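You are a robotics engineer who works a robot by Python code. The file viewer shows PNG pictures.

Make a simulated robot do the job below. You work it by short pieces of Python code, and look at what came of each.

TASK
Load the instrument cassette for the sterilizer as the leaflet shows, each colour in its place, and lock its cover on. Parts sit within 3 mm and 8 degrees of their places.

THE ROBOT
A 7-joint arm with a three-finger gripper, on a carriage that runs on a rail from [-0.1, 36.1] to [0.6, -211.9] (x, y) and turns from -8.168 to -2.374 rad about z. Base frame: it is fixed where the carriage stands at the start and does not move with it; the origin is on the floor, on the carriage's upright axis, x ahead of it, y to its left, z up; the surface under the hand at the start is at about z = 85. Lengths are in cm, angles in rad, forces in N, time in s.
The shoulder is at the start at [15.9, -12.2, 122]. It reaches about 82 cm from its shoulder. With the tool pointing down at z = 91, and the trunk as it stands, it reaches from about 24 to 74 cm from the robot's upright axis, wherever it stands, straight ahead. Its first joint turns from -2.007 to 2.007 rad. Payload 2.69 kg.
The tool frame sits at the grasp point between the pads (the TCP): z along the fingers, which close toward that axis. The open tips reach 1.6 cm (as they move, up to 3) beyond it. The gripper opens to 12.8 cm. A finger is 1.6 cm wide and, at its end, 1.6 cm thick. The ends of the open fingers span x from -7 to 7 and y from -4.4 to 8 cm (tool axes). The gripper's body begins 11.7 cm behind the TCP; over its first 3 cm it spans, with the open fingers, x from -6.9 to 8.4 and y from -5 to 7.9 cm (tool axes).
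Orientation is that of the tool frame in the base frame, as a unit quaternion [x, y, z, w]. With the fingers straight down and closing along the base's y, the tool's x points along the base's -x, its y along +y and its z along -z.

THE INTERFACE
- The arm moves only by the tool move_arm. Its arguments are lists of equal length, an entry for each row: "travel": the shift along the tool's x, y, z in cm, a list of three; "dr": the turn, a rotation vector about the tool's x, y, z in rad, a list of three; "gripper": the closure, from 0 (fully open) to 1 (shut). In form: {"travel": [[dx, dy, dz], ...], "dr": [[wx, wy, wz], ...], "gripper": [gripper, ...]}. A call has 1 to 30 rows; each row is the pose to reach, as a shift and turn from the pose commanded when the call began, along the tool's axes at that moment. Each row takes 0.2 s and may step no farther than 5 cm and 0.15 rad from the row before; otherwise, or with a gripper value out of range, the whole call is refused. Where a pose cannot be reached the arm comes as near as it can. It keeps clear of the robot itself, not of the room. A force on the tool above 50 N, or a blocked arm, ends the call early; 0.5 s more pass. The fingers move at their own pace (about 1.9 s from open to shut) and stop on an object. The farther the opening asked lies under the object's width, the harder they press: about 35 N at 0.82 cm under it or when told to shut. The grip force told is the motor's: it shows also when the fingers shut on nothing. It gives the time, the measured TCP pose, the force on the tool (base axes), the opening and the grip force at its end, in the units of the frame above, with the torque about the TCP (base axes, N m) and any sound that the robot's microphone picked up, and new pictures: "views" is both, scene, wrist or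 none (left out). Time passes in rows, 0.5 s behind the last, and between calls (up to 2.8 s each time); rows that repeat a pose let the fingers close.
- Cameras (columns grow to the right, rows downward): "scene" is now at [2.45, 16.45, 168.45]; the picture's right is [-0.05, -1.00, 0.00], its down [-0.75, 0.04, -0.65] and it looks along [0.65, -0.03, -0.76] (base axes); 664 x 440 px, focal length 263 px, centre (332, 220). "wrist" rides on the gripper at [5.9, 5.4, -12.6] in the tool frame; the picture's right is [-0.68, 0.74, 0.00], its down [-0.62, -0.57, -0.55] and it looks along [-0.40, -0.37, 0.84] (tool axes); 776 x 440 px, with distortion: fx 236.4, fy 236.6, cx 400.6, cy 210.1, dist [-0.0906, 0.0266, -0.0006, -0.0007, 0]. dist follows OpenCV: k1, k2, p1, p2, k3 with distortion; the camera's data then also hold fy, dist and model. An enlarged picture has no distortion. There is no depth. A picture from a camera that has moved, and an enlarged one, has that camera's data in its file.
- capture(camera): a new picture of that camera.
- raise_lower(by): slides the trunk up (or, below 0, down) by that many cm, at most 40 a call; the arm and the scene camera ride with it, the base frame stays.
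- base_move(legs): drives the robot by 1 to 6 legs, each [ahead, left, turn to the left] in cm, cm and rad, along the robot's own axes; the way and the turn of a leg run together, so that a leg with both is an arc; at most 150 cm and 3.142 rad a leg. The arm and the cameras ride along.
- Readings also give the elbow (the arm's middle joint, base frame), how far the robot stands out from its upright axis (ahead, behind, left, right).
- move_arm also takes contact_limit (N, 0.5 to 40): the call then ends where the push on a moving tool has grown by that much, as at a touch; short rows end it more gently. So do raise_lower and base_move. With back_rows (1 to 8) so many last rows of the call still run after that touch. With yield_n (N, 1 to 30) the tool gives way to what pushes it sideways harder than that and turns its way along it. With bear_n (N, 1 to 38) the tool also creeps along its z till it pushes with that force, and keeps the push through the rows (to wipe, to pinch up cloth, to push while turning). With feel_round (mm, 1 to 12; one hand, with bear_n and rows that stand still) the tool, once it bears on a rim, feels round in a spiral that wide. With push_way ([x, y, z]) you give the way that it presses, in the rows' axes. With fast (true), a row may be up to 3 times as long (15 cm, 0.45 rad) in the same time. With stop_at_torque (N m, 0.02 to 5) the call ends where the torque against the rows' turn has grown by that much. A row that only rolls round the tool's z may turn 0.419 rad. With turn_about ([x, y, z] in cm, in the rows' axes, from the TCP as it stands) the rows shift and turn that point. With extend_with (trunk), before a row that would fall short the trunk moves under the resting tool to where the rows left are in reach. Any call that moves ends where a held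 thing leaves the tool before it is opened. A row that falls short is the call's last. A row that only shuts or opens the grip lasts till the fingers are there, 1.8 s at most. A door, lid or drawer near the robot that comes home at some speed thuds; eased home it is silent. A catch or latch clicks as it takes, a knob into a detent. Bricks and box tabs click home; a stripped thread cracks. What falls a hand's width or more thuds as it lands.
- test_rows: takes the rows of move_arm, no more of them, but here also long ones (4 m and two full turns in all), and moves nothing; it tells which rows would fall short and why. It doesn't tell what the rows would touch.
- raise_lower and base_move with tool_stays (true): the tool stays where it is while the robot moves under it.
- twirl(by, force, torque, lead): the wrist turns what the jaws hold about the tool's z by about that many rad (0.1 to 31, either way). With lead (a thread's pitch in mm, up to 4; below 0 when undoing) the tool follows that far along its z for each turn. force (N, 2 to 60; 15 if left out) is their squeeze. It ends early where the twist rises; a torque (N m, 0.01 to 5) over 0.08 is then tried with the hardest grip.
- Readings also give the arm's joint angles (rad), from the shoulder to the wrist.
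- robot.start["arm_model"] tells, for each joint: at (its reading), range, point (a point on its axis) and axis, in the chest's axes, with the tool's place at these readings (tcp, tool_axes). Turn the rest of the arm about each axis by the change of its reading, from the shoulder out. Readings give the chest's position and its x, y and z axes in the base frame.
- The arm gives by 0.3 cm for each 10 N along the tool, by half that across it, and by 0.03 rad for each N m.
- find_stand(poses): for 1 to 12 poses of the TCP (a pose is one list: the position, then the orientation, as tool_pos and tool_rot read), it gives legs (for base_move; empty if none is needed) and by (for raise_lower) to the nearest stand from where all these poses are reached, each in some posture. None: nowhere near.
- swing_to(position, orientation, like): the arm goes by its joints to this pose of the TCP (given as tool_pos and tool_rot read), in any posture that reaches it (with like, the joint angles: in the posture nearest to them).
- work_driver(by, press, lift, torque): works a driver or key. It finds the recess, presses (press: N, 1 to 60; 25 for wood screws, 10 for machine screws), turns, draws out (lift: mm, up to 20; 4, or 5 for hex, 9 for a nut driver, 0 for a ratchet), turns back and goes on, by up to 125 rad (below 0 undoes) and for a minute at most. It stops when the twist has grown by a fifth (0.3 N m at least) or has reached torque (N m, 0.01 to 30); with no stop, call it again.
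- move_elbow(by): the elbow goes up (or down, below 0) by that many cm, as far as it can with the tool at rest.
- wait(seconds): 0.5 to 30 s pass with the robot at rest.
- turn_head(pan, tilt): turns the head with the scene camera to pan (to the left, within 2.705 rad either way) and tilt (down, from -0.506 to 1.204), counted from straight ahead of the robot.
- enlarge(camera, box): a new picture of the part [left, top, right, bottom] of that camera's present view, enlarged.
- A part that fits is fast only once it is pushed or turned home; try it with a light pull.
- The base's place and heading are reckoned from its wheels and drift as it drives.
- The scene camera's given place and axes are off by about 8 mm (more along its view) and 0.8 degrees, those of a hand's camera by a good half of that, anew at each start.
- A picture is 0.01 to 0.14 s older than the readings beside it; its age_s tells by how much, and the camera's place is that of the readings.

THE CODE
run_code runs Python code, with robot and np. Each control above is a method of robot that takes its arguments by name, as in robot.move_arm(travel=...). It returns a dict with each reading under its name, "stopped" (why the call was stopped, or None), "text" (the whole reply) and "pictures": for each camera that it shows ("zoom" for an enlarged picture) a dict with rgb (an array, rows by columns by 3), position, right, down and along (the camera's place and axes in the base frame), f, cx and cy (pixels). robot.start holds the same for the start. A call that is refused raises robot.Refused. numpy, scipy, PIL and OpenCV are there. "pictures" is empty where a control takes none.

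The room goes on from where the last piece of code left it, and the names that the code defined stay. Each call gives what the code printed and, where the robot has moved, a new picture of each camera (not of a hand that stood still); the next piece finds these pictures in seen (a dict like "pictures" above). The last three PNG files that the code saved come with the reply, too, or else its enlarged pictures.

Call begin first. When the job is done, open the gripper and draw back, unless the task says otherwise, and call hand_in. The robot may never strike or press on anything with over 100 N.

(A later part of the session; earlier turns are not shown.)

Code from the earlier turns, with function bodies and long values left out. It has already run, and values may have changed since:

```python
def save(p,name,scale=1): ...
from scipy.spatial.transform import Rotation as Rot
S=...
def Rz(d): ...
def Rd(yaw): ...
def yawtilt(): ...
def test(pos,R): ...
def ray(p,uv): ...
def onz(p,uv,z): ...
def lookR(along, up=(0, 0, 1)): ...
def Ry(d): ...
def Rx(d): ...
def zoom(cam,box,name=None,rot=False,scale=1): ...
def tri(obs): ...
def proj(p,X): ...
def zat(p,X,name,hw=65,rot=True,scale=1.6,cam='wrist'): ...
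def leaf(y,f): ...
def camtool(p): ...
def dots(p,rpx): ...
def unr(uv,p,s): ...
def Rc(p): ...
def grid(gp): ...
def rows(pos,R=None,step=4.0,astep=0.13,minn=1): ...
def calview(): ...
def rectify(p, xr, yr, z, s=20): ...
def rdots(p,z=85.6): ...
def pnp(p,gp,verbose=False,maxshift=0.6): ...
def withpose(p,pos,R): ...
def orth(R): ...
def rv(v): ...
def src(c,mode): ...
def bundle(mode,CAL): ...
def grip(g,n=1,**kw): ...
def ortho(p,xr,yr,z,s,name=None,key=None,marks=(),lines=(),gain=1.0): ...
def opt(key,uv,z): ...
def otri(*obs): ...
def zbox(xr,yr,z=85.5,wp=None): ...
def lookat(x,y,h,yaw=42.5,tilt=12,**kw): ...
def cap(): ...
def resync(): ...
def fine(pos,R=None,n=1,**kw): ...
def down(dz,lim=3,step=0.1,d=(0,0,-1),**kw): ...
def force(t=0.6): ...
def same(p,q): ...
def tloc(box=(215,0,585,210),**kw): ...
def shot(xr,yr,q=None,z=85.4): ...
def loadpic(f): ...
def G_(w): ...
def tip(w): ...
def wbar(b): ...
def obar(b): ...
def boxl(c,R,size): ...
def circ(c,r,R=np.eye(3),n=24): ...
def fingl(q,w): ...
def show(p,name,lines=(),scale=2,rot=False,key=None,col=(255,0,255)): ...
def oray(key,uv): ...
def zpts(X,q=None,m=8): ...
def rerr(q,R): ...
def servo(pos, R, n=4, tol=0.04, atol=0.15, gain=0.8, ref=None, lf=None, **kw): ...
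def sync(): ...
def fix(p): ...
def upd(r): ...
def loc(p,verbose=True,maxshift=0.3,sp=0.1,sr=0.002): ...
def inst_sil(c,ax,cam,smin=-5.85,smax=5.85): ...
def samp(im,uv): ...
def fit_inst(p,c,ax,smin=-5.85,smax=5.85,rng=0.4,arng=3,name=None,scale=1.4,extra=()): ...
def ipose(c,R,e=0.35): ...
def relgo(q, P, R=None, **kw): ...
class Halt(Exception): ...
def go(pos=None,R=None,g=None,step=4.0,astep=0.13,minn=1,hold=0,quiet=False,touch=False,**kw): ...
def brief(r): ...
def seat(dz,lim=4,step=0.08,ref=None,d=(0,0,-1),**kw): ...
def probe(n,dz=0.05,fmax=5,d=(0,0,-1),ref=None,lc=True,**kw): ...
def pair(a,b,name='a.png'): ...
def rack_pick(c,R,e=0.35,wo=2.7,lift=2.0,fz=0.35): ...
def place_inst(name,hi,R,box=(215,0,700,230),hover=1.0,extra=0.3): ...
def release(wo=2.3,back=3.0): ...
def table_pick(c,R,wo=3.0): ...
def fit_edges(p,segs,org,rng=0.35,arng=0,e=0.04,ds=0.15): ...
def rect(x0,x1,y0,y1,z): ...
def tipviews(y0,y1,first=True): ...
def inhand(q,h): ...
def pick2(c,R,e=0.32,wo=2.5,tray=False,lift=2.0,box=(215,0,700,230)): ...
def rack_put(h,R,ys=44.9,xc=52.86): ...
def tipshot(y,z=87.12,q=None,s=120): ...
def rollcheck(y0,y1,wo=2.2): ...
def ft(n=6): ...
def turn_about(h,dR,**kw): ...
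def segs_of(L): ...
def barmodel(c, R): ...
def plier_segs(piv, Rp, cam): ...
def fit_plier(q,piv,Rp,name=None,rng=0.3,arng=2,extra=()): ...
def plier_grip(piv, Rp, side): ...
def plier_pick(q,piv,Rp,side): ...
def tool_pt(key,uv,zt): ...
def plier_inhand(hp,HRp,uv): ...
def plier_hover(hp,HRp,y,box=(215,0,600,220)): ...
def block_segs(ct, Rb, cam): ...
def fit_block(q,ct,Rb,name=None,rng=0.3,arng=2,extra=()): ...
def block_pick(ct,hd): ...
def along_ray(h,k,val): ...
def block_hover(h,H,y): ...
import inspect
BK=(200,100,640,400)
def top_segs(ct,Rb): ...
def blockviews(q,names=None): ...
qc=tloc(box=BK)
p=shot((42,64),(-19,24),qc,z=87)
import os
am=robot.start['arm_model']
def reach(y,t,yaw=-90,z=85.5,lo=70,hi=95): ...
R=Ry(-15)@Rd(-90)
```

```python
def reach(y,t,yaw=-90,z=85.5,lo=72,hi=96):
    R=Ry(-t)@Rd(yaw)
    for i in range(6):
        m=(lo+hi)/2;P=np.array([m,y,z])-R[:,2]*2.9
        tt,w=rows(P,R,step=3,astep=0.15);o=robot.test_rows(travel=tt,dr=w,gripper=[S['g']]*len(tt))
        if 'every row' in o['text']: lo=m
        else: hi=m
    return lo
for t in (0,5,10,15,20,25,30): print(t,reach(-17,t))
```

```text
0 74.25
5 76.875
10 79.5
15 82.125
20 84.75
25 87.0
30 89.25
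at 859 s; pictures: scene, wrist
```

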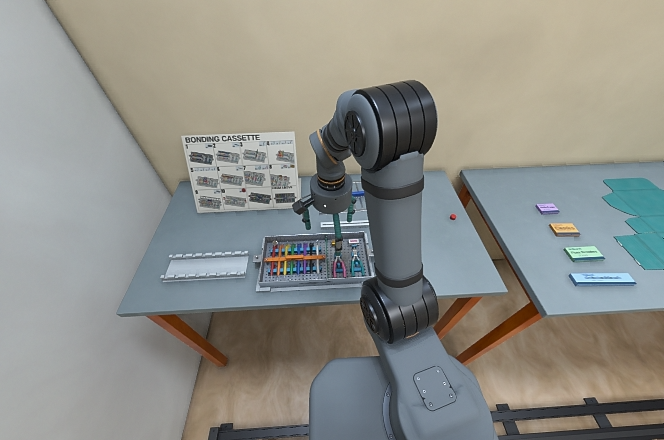

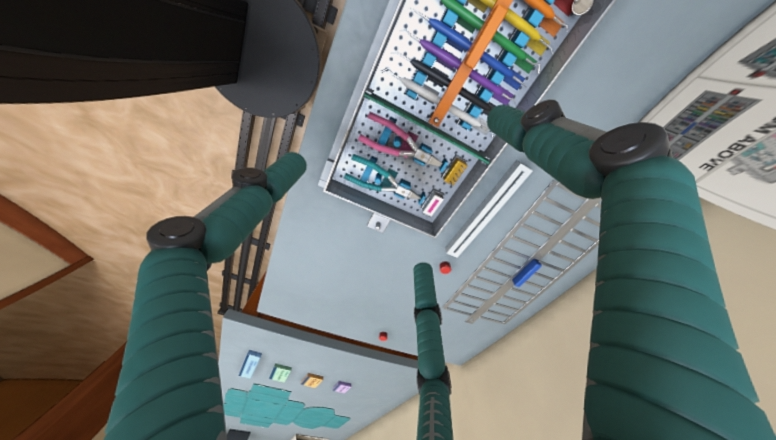

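```python
R=Ry(-24)@Rd(-90)
r=go([60,-14,103],Rd(-90),g=G_(10),quiet=True)
r=go(np.array([78,-17,96])-R[:,2]*2.9,R,quiet=True,hold=2)
qa=cap();pa=same(fix(zoom('wrist',(180,0,776,340))),qa)
ortho(qa,(66,98),(-42,8),85.25,26,'a.png',key='W')
pA=shot((81,90),(-23,-11),qa,z=86);ortho(pA,(81,90),(-23,-11),85.25,90,'b.png',key='A');print(qa['position'])
```

```text
[ 76.31  -11.448 111.729]
at 863 s; pictures: scene, wrist, a.png, b.png
```

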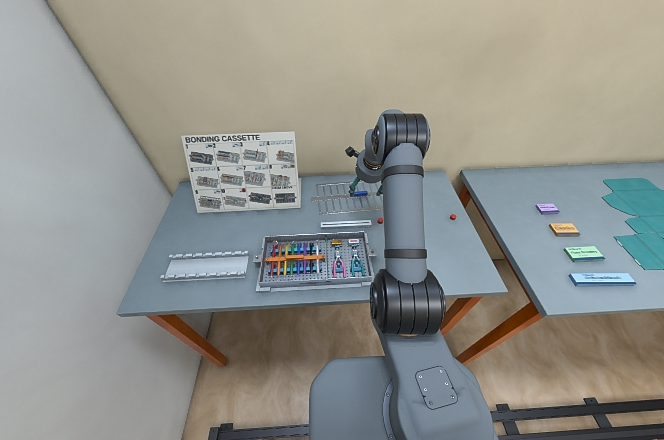

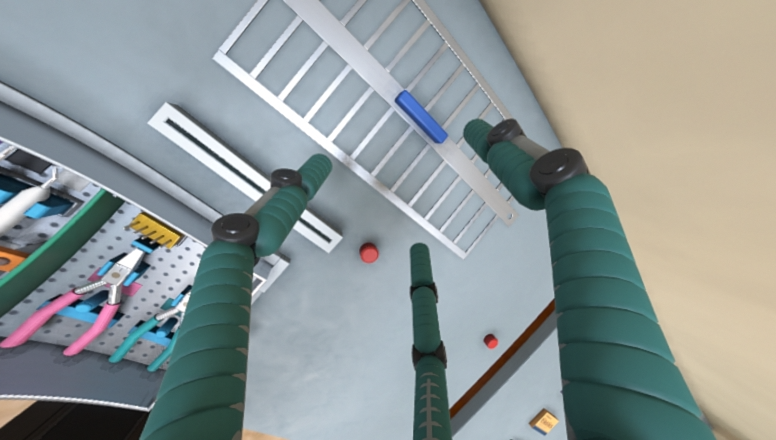

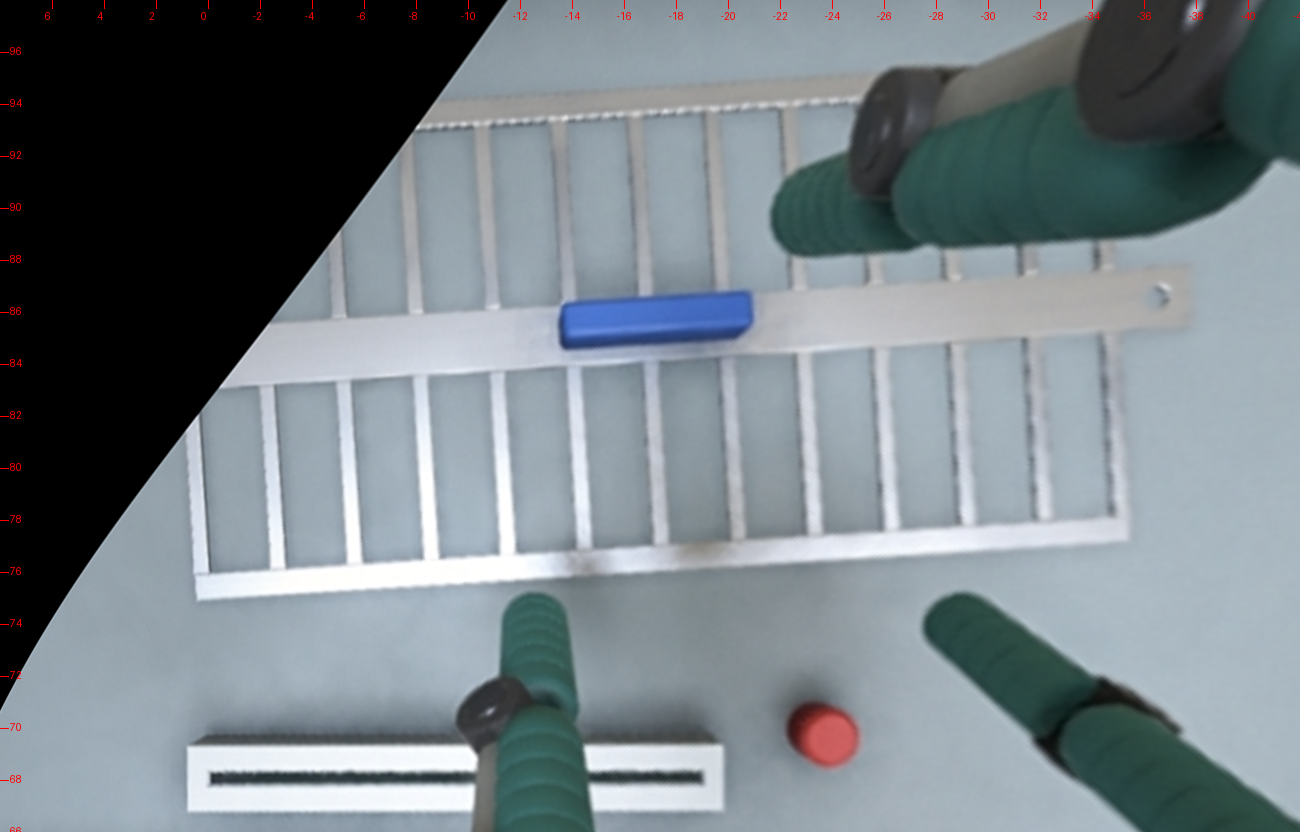

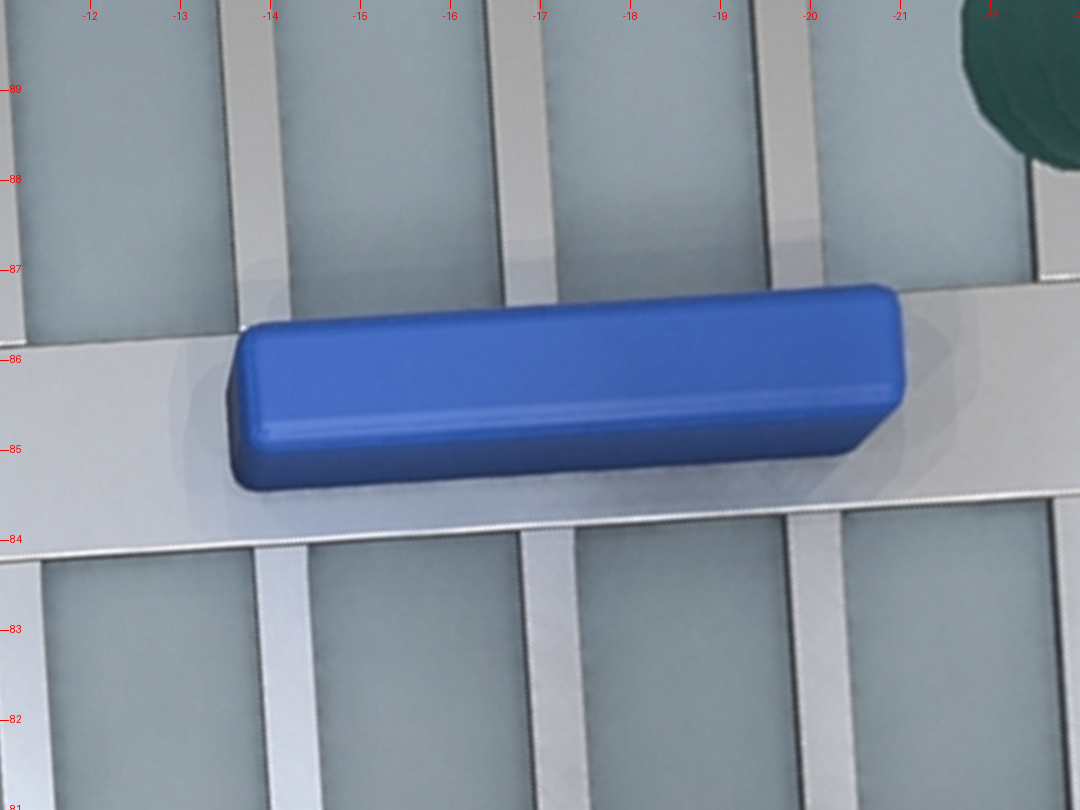

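```python
w=1.6;rr=w/2+0.8;R=Rz(2.5)@Ry(-33)@Rd(-90)
rear=np.array([0,-0.5*rr-0.8,tip(w)])
Xr=np.array([87.5,-17.4,85.55]);P=Xr-R@rear;print(P)
test(P+[0,0,4],R);test(P,R)
r=go(P+[0,0,4],R,g=G_(w),step=2,hold=2)
qb=cap();pB=shot((81,90),(-23,-11),qb,z=86)
print(qb['tp']+qb['tR']@rear,qb['position'])
def proj_down(q,w,z):
    out=[]
    for L in fingl(q,w):
        L=np.array(L);out.append(list(L-[0,0,L[:,2].min()*0+z]))
    return out
ortho(pB,(81,90),(-23,-11),85.25,90,'b.png',key='B',lines=proj_down(qb,w,4.0))
```

```text
[ 87.335 -17.407  88.742]
every row is in reach
every row is in reach
t 865.2 pos [ 87.02 -17.52  92.65] cmd [ 87.33 -17.41  92.74] yaw/tilt [-87.4  33.1] F [0.45, 0.24, 0.06] T [0.01, -0.01, 0.01] w 1.61 ff 0.1 j7 1.264
[ 87.368 -17.201  89.656] [ 84.567 -11.668 105.793]
at 865 s; pictures: scene, wrist, b.png
```

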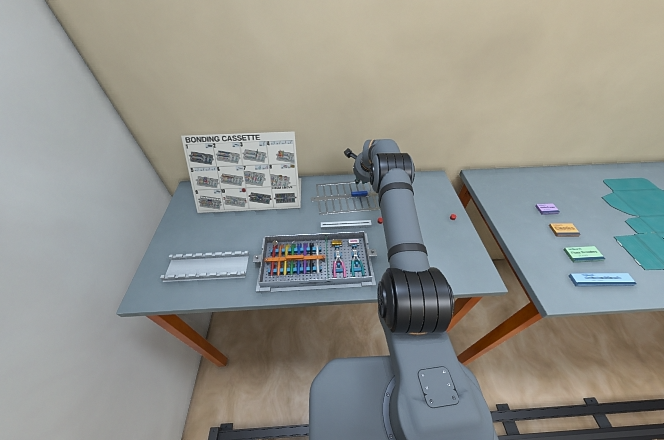

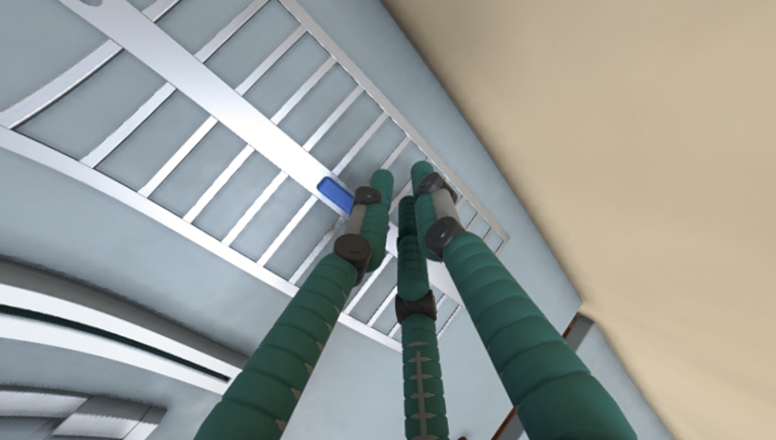

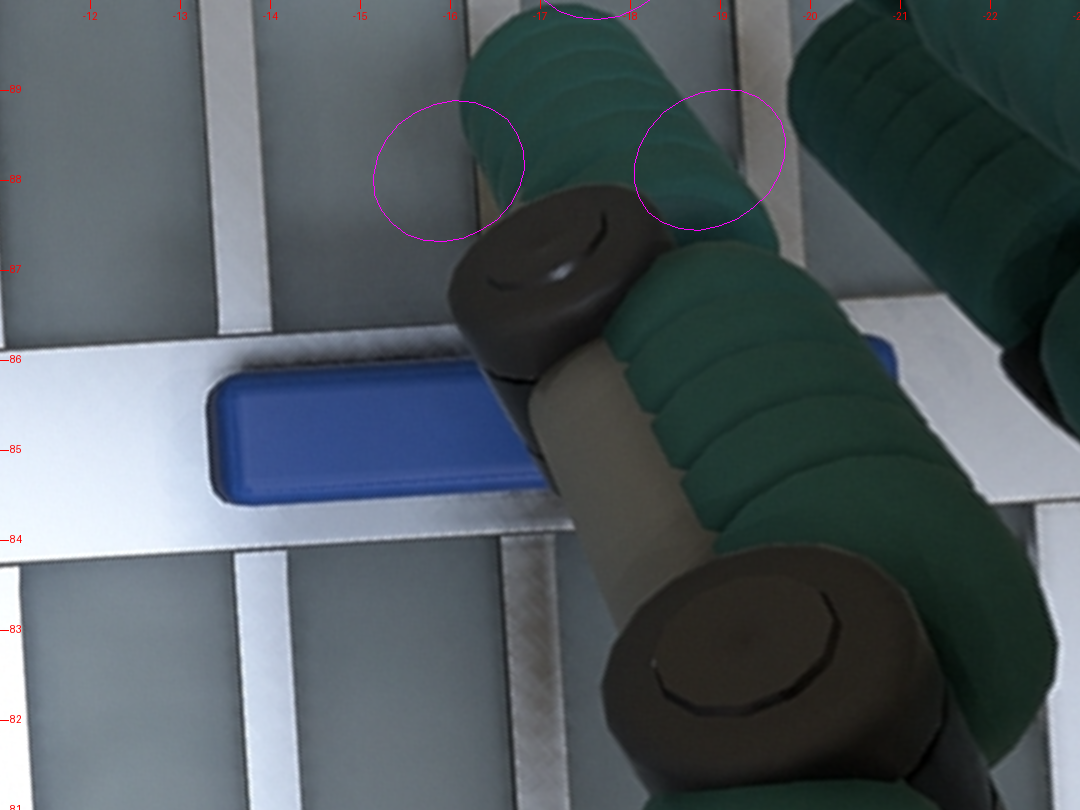

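```python
r=go(S['cp']+[0.3,-0.2,0],quiet=True)
r=go(S['cp']-[0,0,3.9],step=0.3,contact_limit=2.5,touch=True)
q=cap();print(q['tp']+q['tR']@rear,force())
if not r.get('bad'):
    r=go(S['cp']-[2.5,0,0],step=0.25,contact_limit=7,touch=True,hold=1)
    q=cap();print(q['tp']+q['tR']@rear,force())
ortho(q,(66,98),(-42,8),85.25,26,'a.png',key='W')
```

```text
t 868.9 pos [ 87.49 -17.73  88.82] cmd [ 87.63 -17.61  88.84] yaw/tilt [-87.4  33. ] F [-0.1, -0.1, -0.4] T [0.0, 0.01, -0.01] w 1.61 ff 0.0 j7 1.265
[ 87.927 -17.608  85.821] [ 0.32 -0.17 -0.3 ]
t 872.1 pos [ 85.18 -17.77  88.78] cmd [ 85.13 -17.61  88.84] yaw/tilt [-87.4  33. ] F [2.9, 0.6, 2.6] T [-0.02, 0.01, -0.02] w 1.61 ff 0.0 j7 1.218
[ 85.38  -17.568  85.646] [1.33 0.17 1.84]
at 873 s; pictures: scene, wrist, a.png
```

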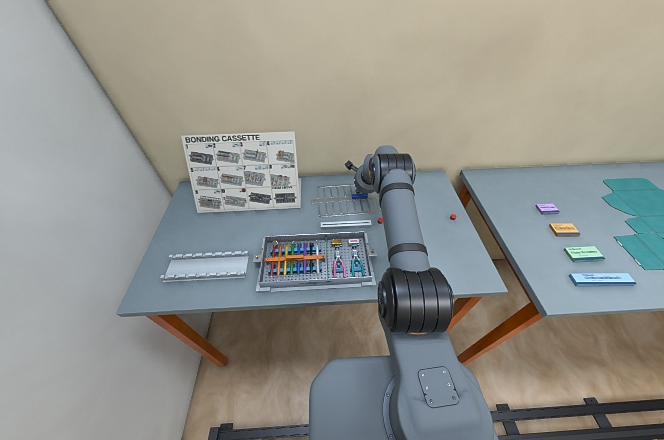

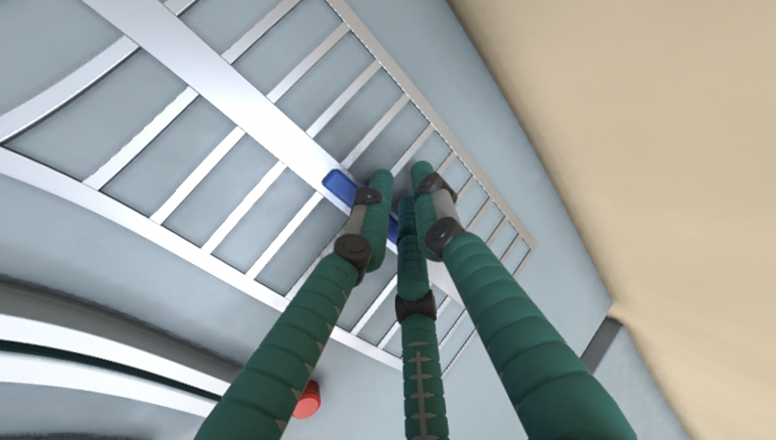

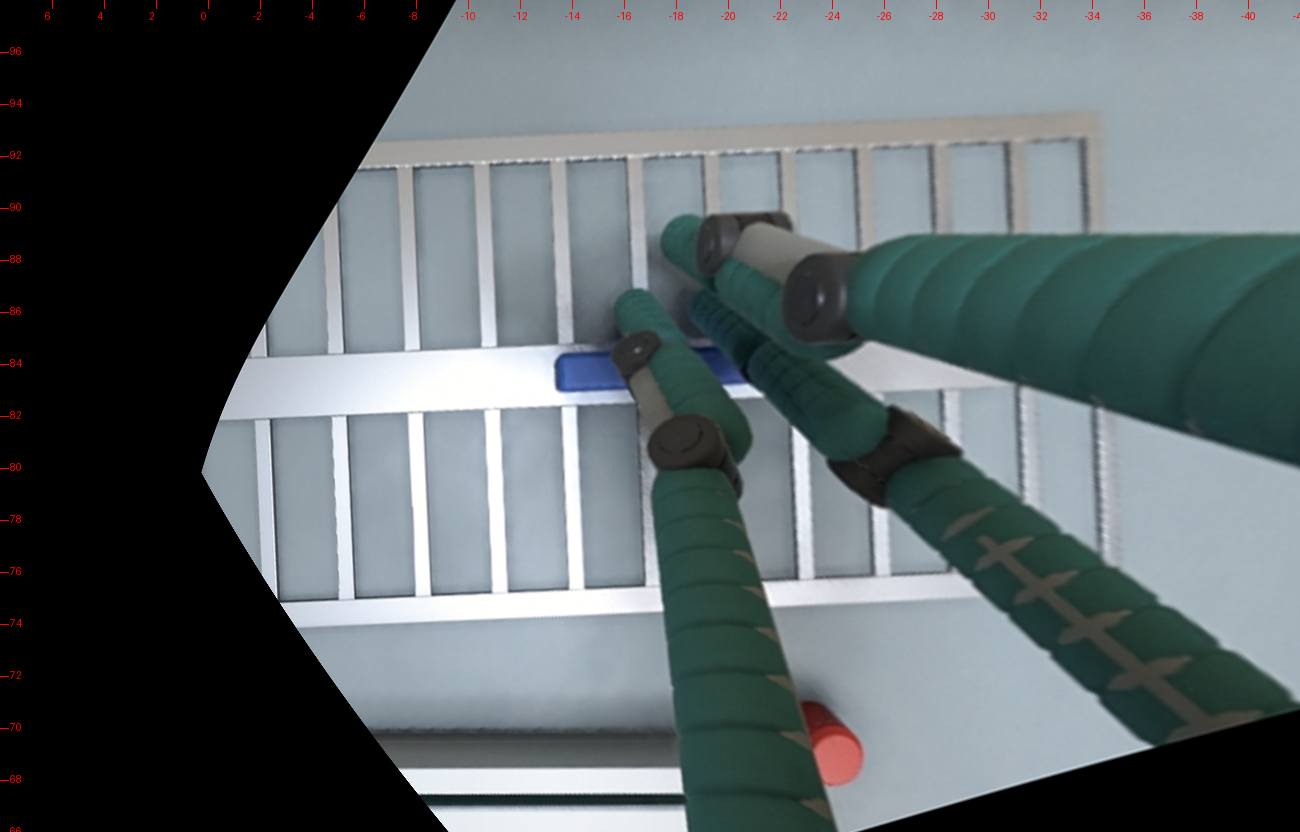

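```python
r=go(S['cp']-[2.9,0,0],step=0.25,contact_limit=7,touch=True,hold=1)
r=go(S['cp']+[0.6,0,0.2],step=0.3,quiet=True)
r=go(S['cp']+[0,0,5],step=1,quiet=True)
R=Ry(-15)@Rd(-89)
r=go(np.array([78.5,-17,93])-R[:,2]*2.9,R,g=G_(9),quiet=True,hold=2)
qa=cap()
ortho(qa,(66,98),(-42,8),85.25,26,'a.png',key='W')
pA=shot((76.5,85.5),(-23,-11),qa,z=86);ortho(pA,(76.5,85.5),(-23,-11),85.3,90,'b.png',key='A');print(qa['position'])
```

```text
t 875.5 pos [ 82.05 -17.78  88.88] cmd [ 82.23 -17.61  88.84] yaw/tilt [-87.5  33. ] F [3.0, -1.1, 1.6] T [0.01, -0.03, 0.02] w 1.61 ff 0.0 j7 1.103
[ 79.334 -11.125 108.982]
at 879 s; pictures: scene, wrist, a.png, b.png
```

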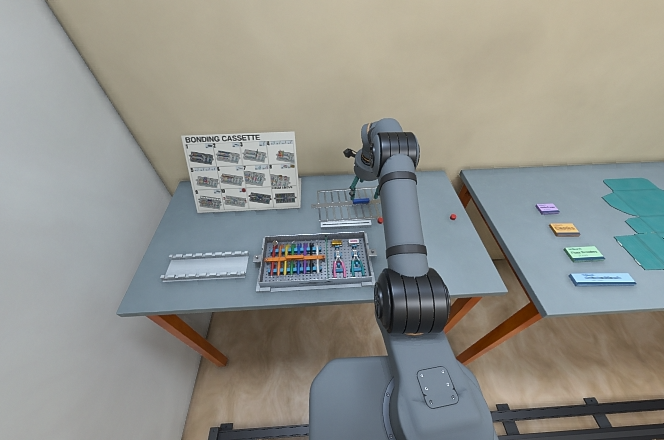

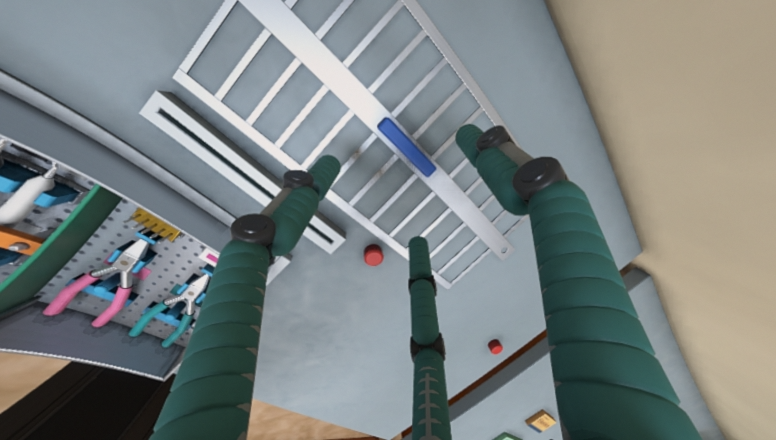

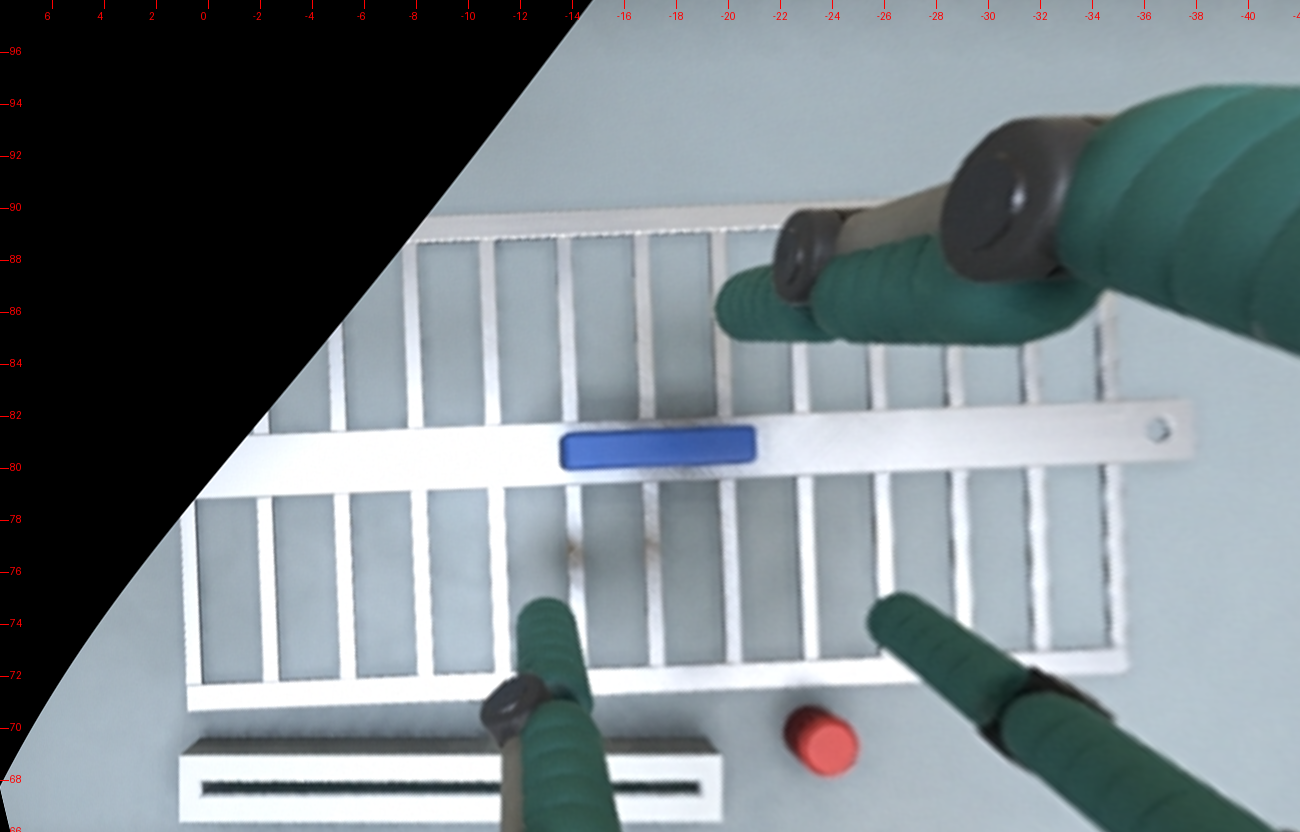

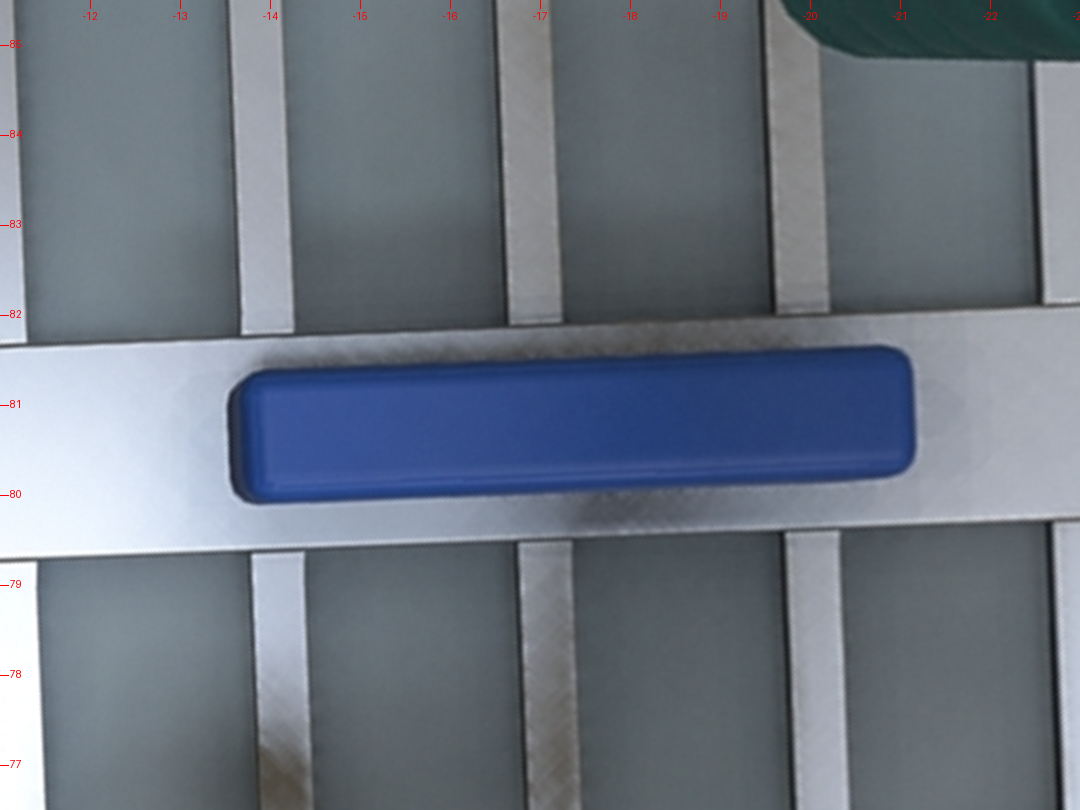

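```python
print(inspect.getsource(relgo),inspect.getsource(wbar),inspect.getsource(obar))
def cover_segs(c,Rc,n=2,full=False):
    # c: centre of top face of plate; Rc: columns across(x), along(y), up
    P=lambda a,b,z=0:np.array(c)+Rc@[a,b,z];out=[]
    for i in range(-n,n+1):
        for s in(-1,1):
            for e in(-0.3,0.3): out.append((P(s*1.4,i*2.95+e),P(s*(8.2 if full else 4),i*2.95+e)))
            if i<n: out.append((P(s*1.2,i*2.95+0.4),P(s*1.2,i*2.95+2.55)))
    return out
cc=np.array([80.68,-17.02,85.3]);ang=2.35
def cpose(cc,ang,t=13.5):
    R=Rz(ang)@Ry(-t)@Rd(-90);return np.array([cc[0]-0.02,cc[1],86.24])-R@[0,0.49,tip(2.6)-0.39],R
P,R=cpose(cc,ang);test(P,R);test(P+[0,0,8],R)
r=go(P+[0,0,2.6],R,g=G_(4.2),step=1.5,hold=2)
q=cap();p=zpts([cc+[a,b,0] for a in(-5,5) for b in(-6,7)],q,m=5)
v,L=fit_edges(p,cover_segs(cc,Rz(ang)),cc,rng=0.4,arng=1);cc=cc+[v[0],v[1],0];ang+=v[2];print(cc,ang)
show(p,'a.png',L+proj_down(q,4.2,2.6),scale=1.5)
```

```text
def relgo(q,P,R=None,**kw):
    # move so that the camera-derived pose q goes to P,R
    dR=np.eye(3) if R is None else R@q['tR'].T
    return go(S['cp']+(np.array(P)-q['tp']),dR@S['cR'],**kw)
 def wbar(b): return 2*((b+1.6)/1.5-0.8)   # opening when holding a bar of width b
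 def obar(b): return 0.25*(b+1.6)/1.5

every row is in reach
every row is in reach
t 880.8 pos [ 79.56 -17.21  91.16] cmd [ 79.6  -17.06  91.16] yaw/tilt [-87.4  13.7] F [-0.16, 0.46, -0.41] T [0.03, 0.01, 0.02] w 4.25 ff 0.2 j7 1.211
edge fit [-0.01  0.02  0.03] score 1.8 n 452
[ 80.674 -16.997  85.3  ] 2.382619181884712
at 881 s; pictures: scene, wrist, a.png
```

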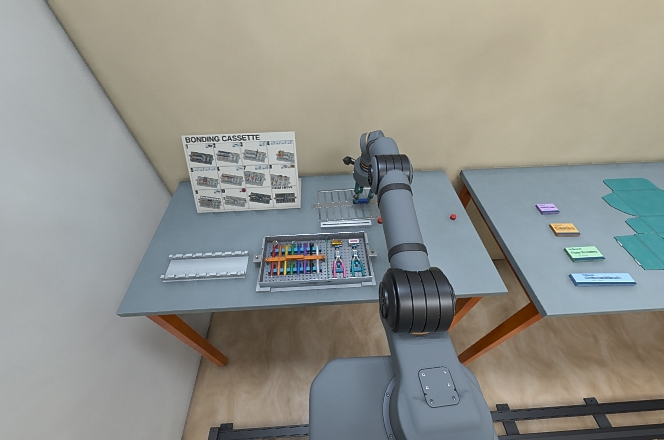

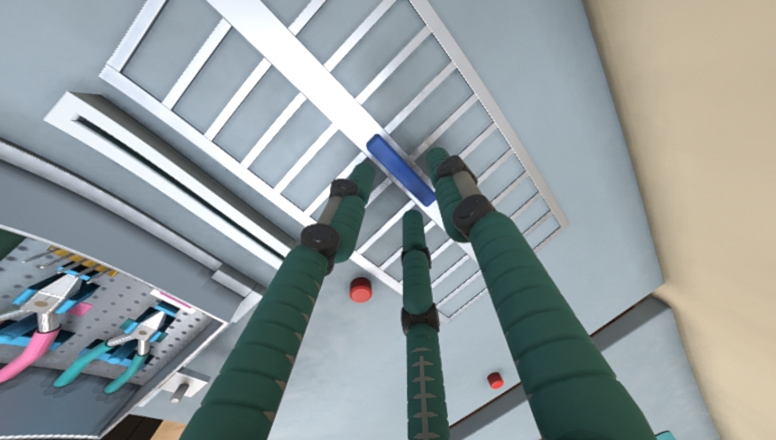

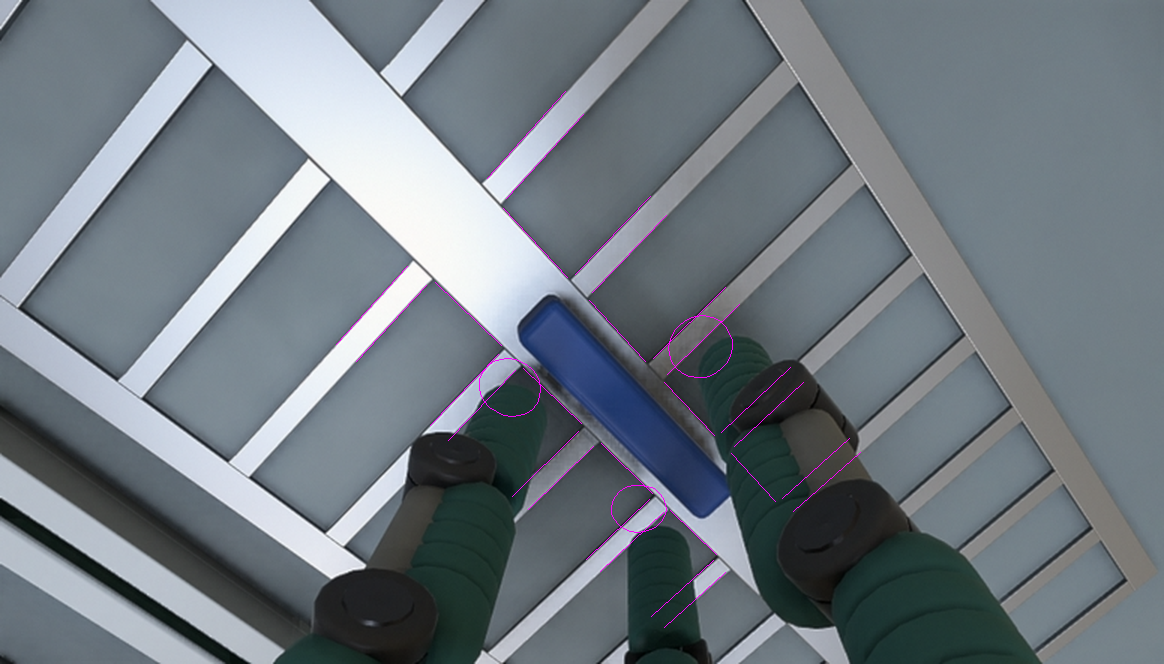

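```python
P,R=cpose(cc,ang)
F0,T0=force(),np.array(S['last']['ft_torque']);print(F0,T0)
r=go(g=G_(3.7),quiet=True,hold=1)
r=relgo(q,P+[0,0,0.15],R,step=0.25,contact_limit=2.5,touch=True)
q=cap();print(q['tp']-P,force())
r=grip(G_(3.0),2);brief(r)
q=cap();r=relgo(q,P,R,step=0.1,contact_limit=2.5,touch=True);q=cap();print(q['tp']-P,force())
r=grip(G_(2.25),3);brief(r)
q=cap();p=zpts([cc+[a,b,0] for a in(-5,5) for b in(-6,7)],q,m=5)
v,L=fit_edges(p,cover_segs(cc,Rz(ang)),cc,rng=0.4,arng=1);print(cc+[v[0],v[1],0],ang+v[2]);show(p,'a.png',L,scale=1.5)
```

```text
[-0.06 -0.13  0.17] [-0.03  0.01  0.01]
t 884.6 pos [ 79.56 -17.23  88.73] cmd [ 79.6  -17.03  88.68] yaw/tilt [-87.7  13.6] F [0.2, -0.3, 0.3] T [0.04, 0.0, 0.02] w 3.71 ff 0.1 j7 1.223
[ 0.19  -0.047  0.206] [ 0.03  0.29 -0.05]
t 886.0 pos [ 79.56 -17.23  88.73] cmd [ 79.6  -17.03  88.68] yaw/tilt [-87.7  13.6] F [-0.21, -0.01, -0.3] T [-0.03, -0.01, -0.01] w 3.05 ff 0.2 j7 1.223
t 886.8 pos [ 79.4  -17.12  88.47] cmd [ 79.41 -16.99  88.46] yaw/tilt [-87.7  13.7] F [1.0, -0.1, 1.0] T [0.0, -0.04, -0.01] w 3.05 ff 1.0 j7 1.229
[-0.    -0.056 -0.009] [1.18 0.19 0.64]
t 888.6 pos [ 79.34 -17.11  88.49] cmd [ 79.41 -16.99  88.46] yaw/tilt [-87.2  13.2] F [1.01, -0.02, 1.74] T [-0.01, 0.12, -0.02] w 2.71 ff 16.6 j7 1.215
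edge fit [-0.17  0.01  0.15] score 1.59 n 452
[ 80.506 -16.989  85.3  ] 2.5371639151331804
at 889 s; pictures: scene, wrist, a.png
```

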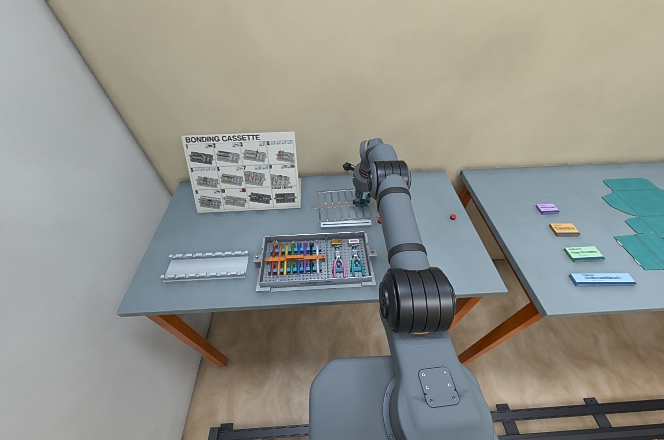

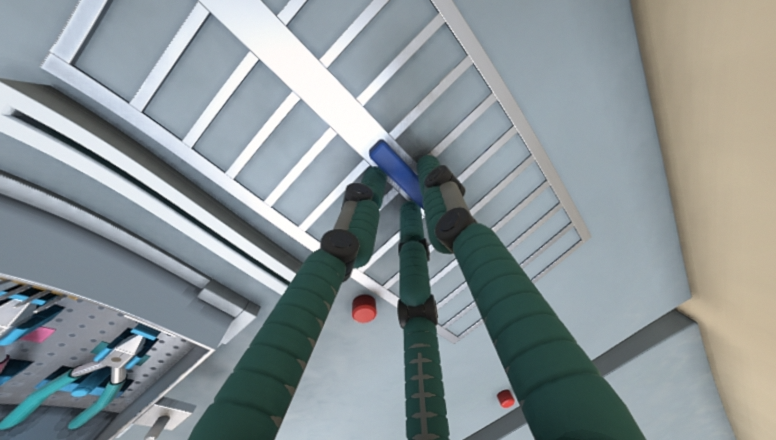

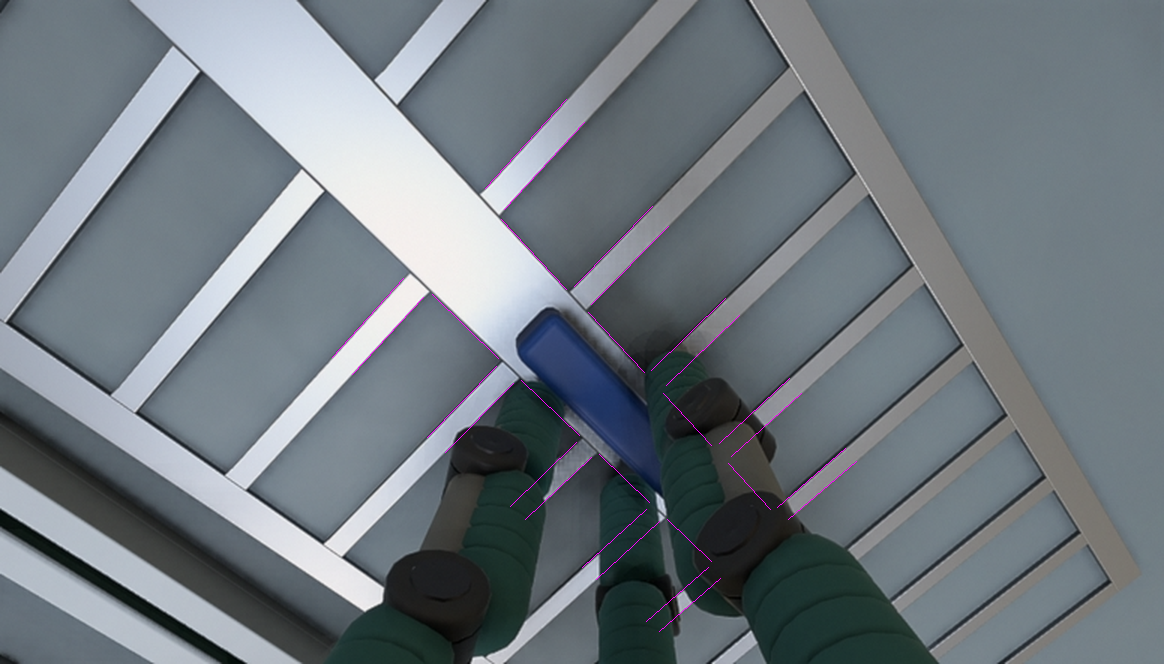

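```python
r=go(S['cp']+[0,0,1.2],step=0.2,contact_limit=8,hold=1)
r=grip(G_(1.85),2);brief(r)
r=go(S['cp']+[0,0,2.3],step=0.25,contact_limit=8,hold=2)
print(force())
z=robot.enlarge(camera='scene',box=[300,165,410,238])['pictures']['zoom'];show(z,'a.png',scale=1.5)
```

```text
t 890.4 pos [ 79.32 -16.97  89.48] cmd [ 79.41 -16.99  89.66] yaw/tilt [-87.2  13.2] F [0.8, 1.0, -2.3] T [-0.06, 0.11, 0.0] w 2.56 ff 11.0 j7 1.213
t 891.4 pos [ 79.22 -17.04  89.78] cmd [ 79.41 -16.99  89.66] yaw/tilt [-87.3  13. ] F [0.49, -0.17, -0.53] T [0.03, 0.37, 0.05] w 2.51 ff 20.1 j7 1.218
t 894.0 pos [ 79.33 -17.08  91.66] cmd [ 79.41 -16.99  91.96] yaw/tilt [-87.6  13.2] F [0.14, -0.41, -3.22] T [0.05, 0.04, 0.0] w 2.4 ff 19.3 j7 1.21
[-0.24 -0.18 -3.42]
at 895 s; pictures: scene, wrist, a.png
```

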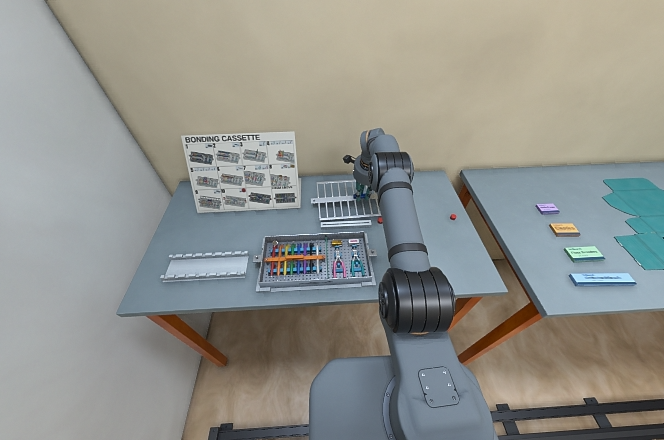

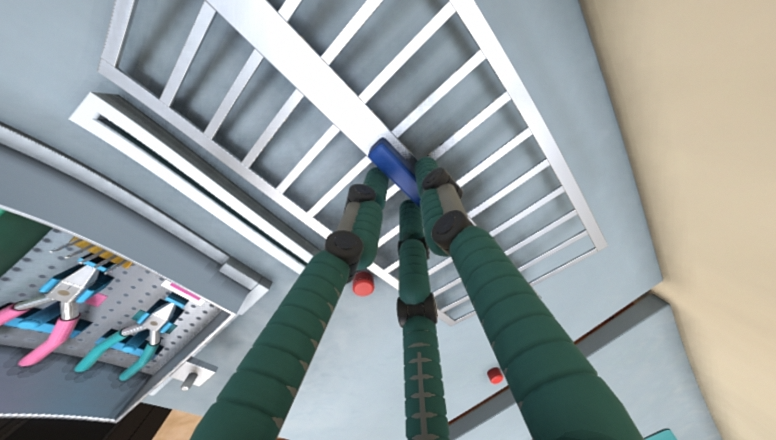

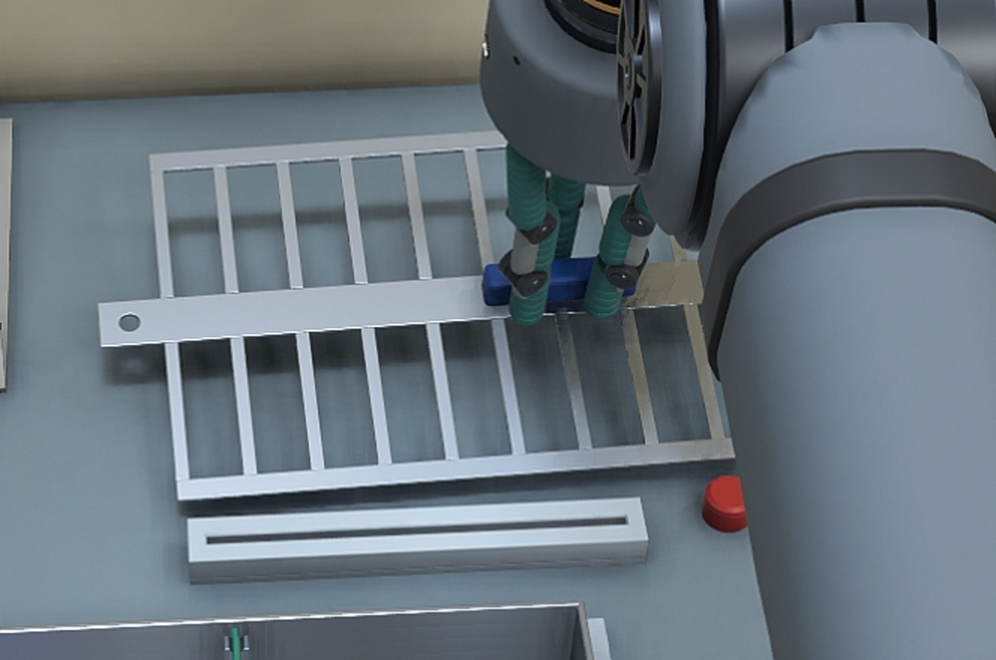

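```python
r=go(S['cp']+[0,0,6.5],step=0.7,quiet=True)
r=go([64,-17,99],Rd(-90),step=1.0,astep=0.03,quiet=True)
r=go([52.36,2.34,99],Rd(-90),step=1.2,hold=2)
q=tloc(box=(100,0,640,400))
z=robot.enlarge(camera='scene',box=[240,195,400,301])['pictures']['zoom'];show(z,'a.png',scale=1.8)
```

```text
t 905.3 pos [52.13  2.11 98.95] cmd [52.36  2.34 99.  ] yaw/tilt [-90.    0.1] F [-0.27, 0.3, -3.73] T [-0.02, 0.0, 0.01] w 2.4 ff 18.7 j7 1.719
loc n 72 48 med 0.015 tp [52.322  2.201 98.978] dpos [-0.217 -0.115  0.011] drot [-0.03  0.05  0.07]
at 905 s; pictures: scene, wrist, a.png
```

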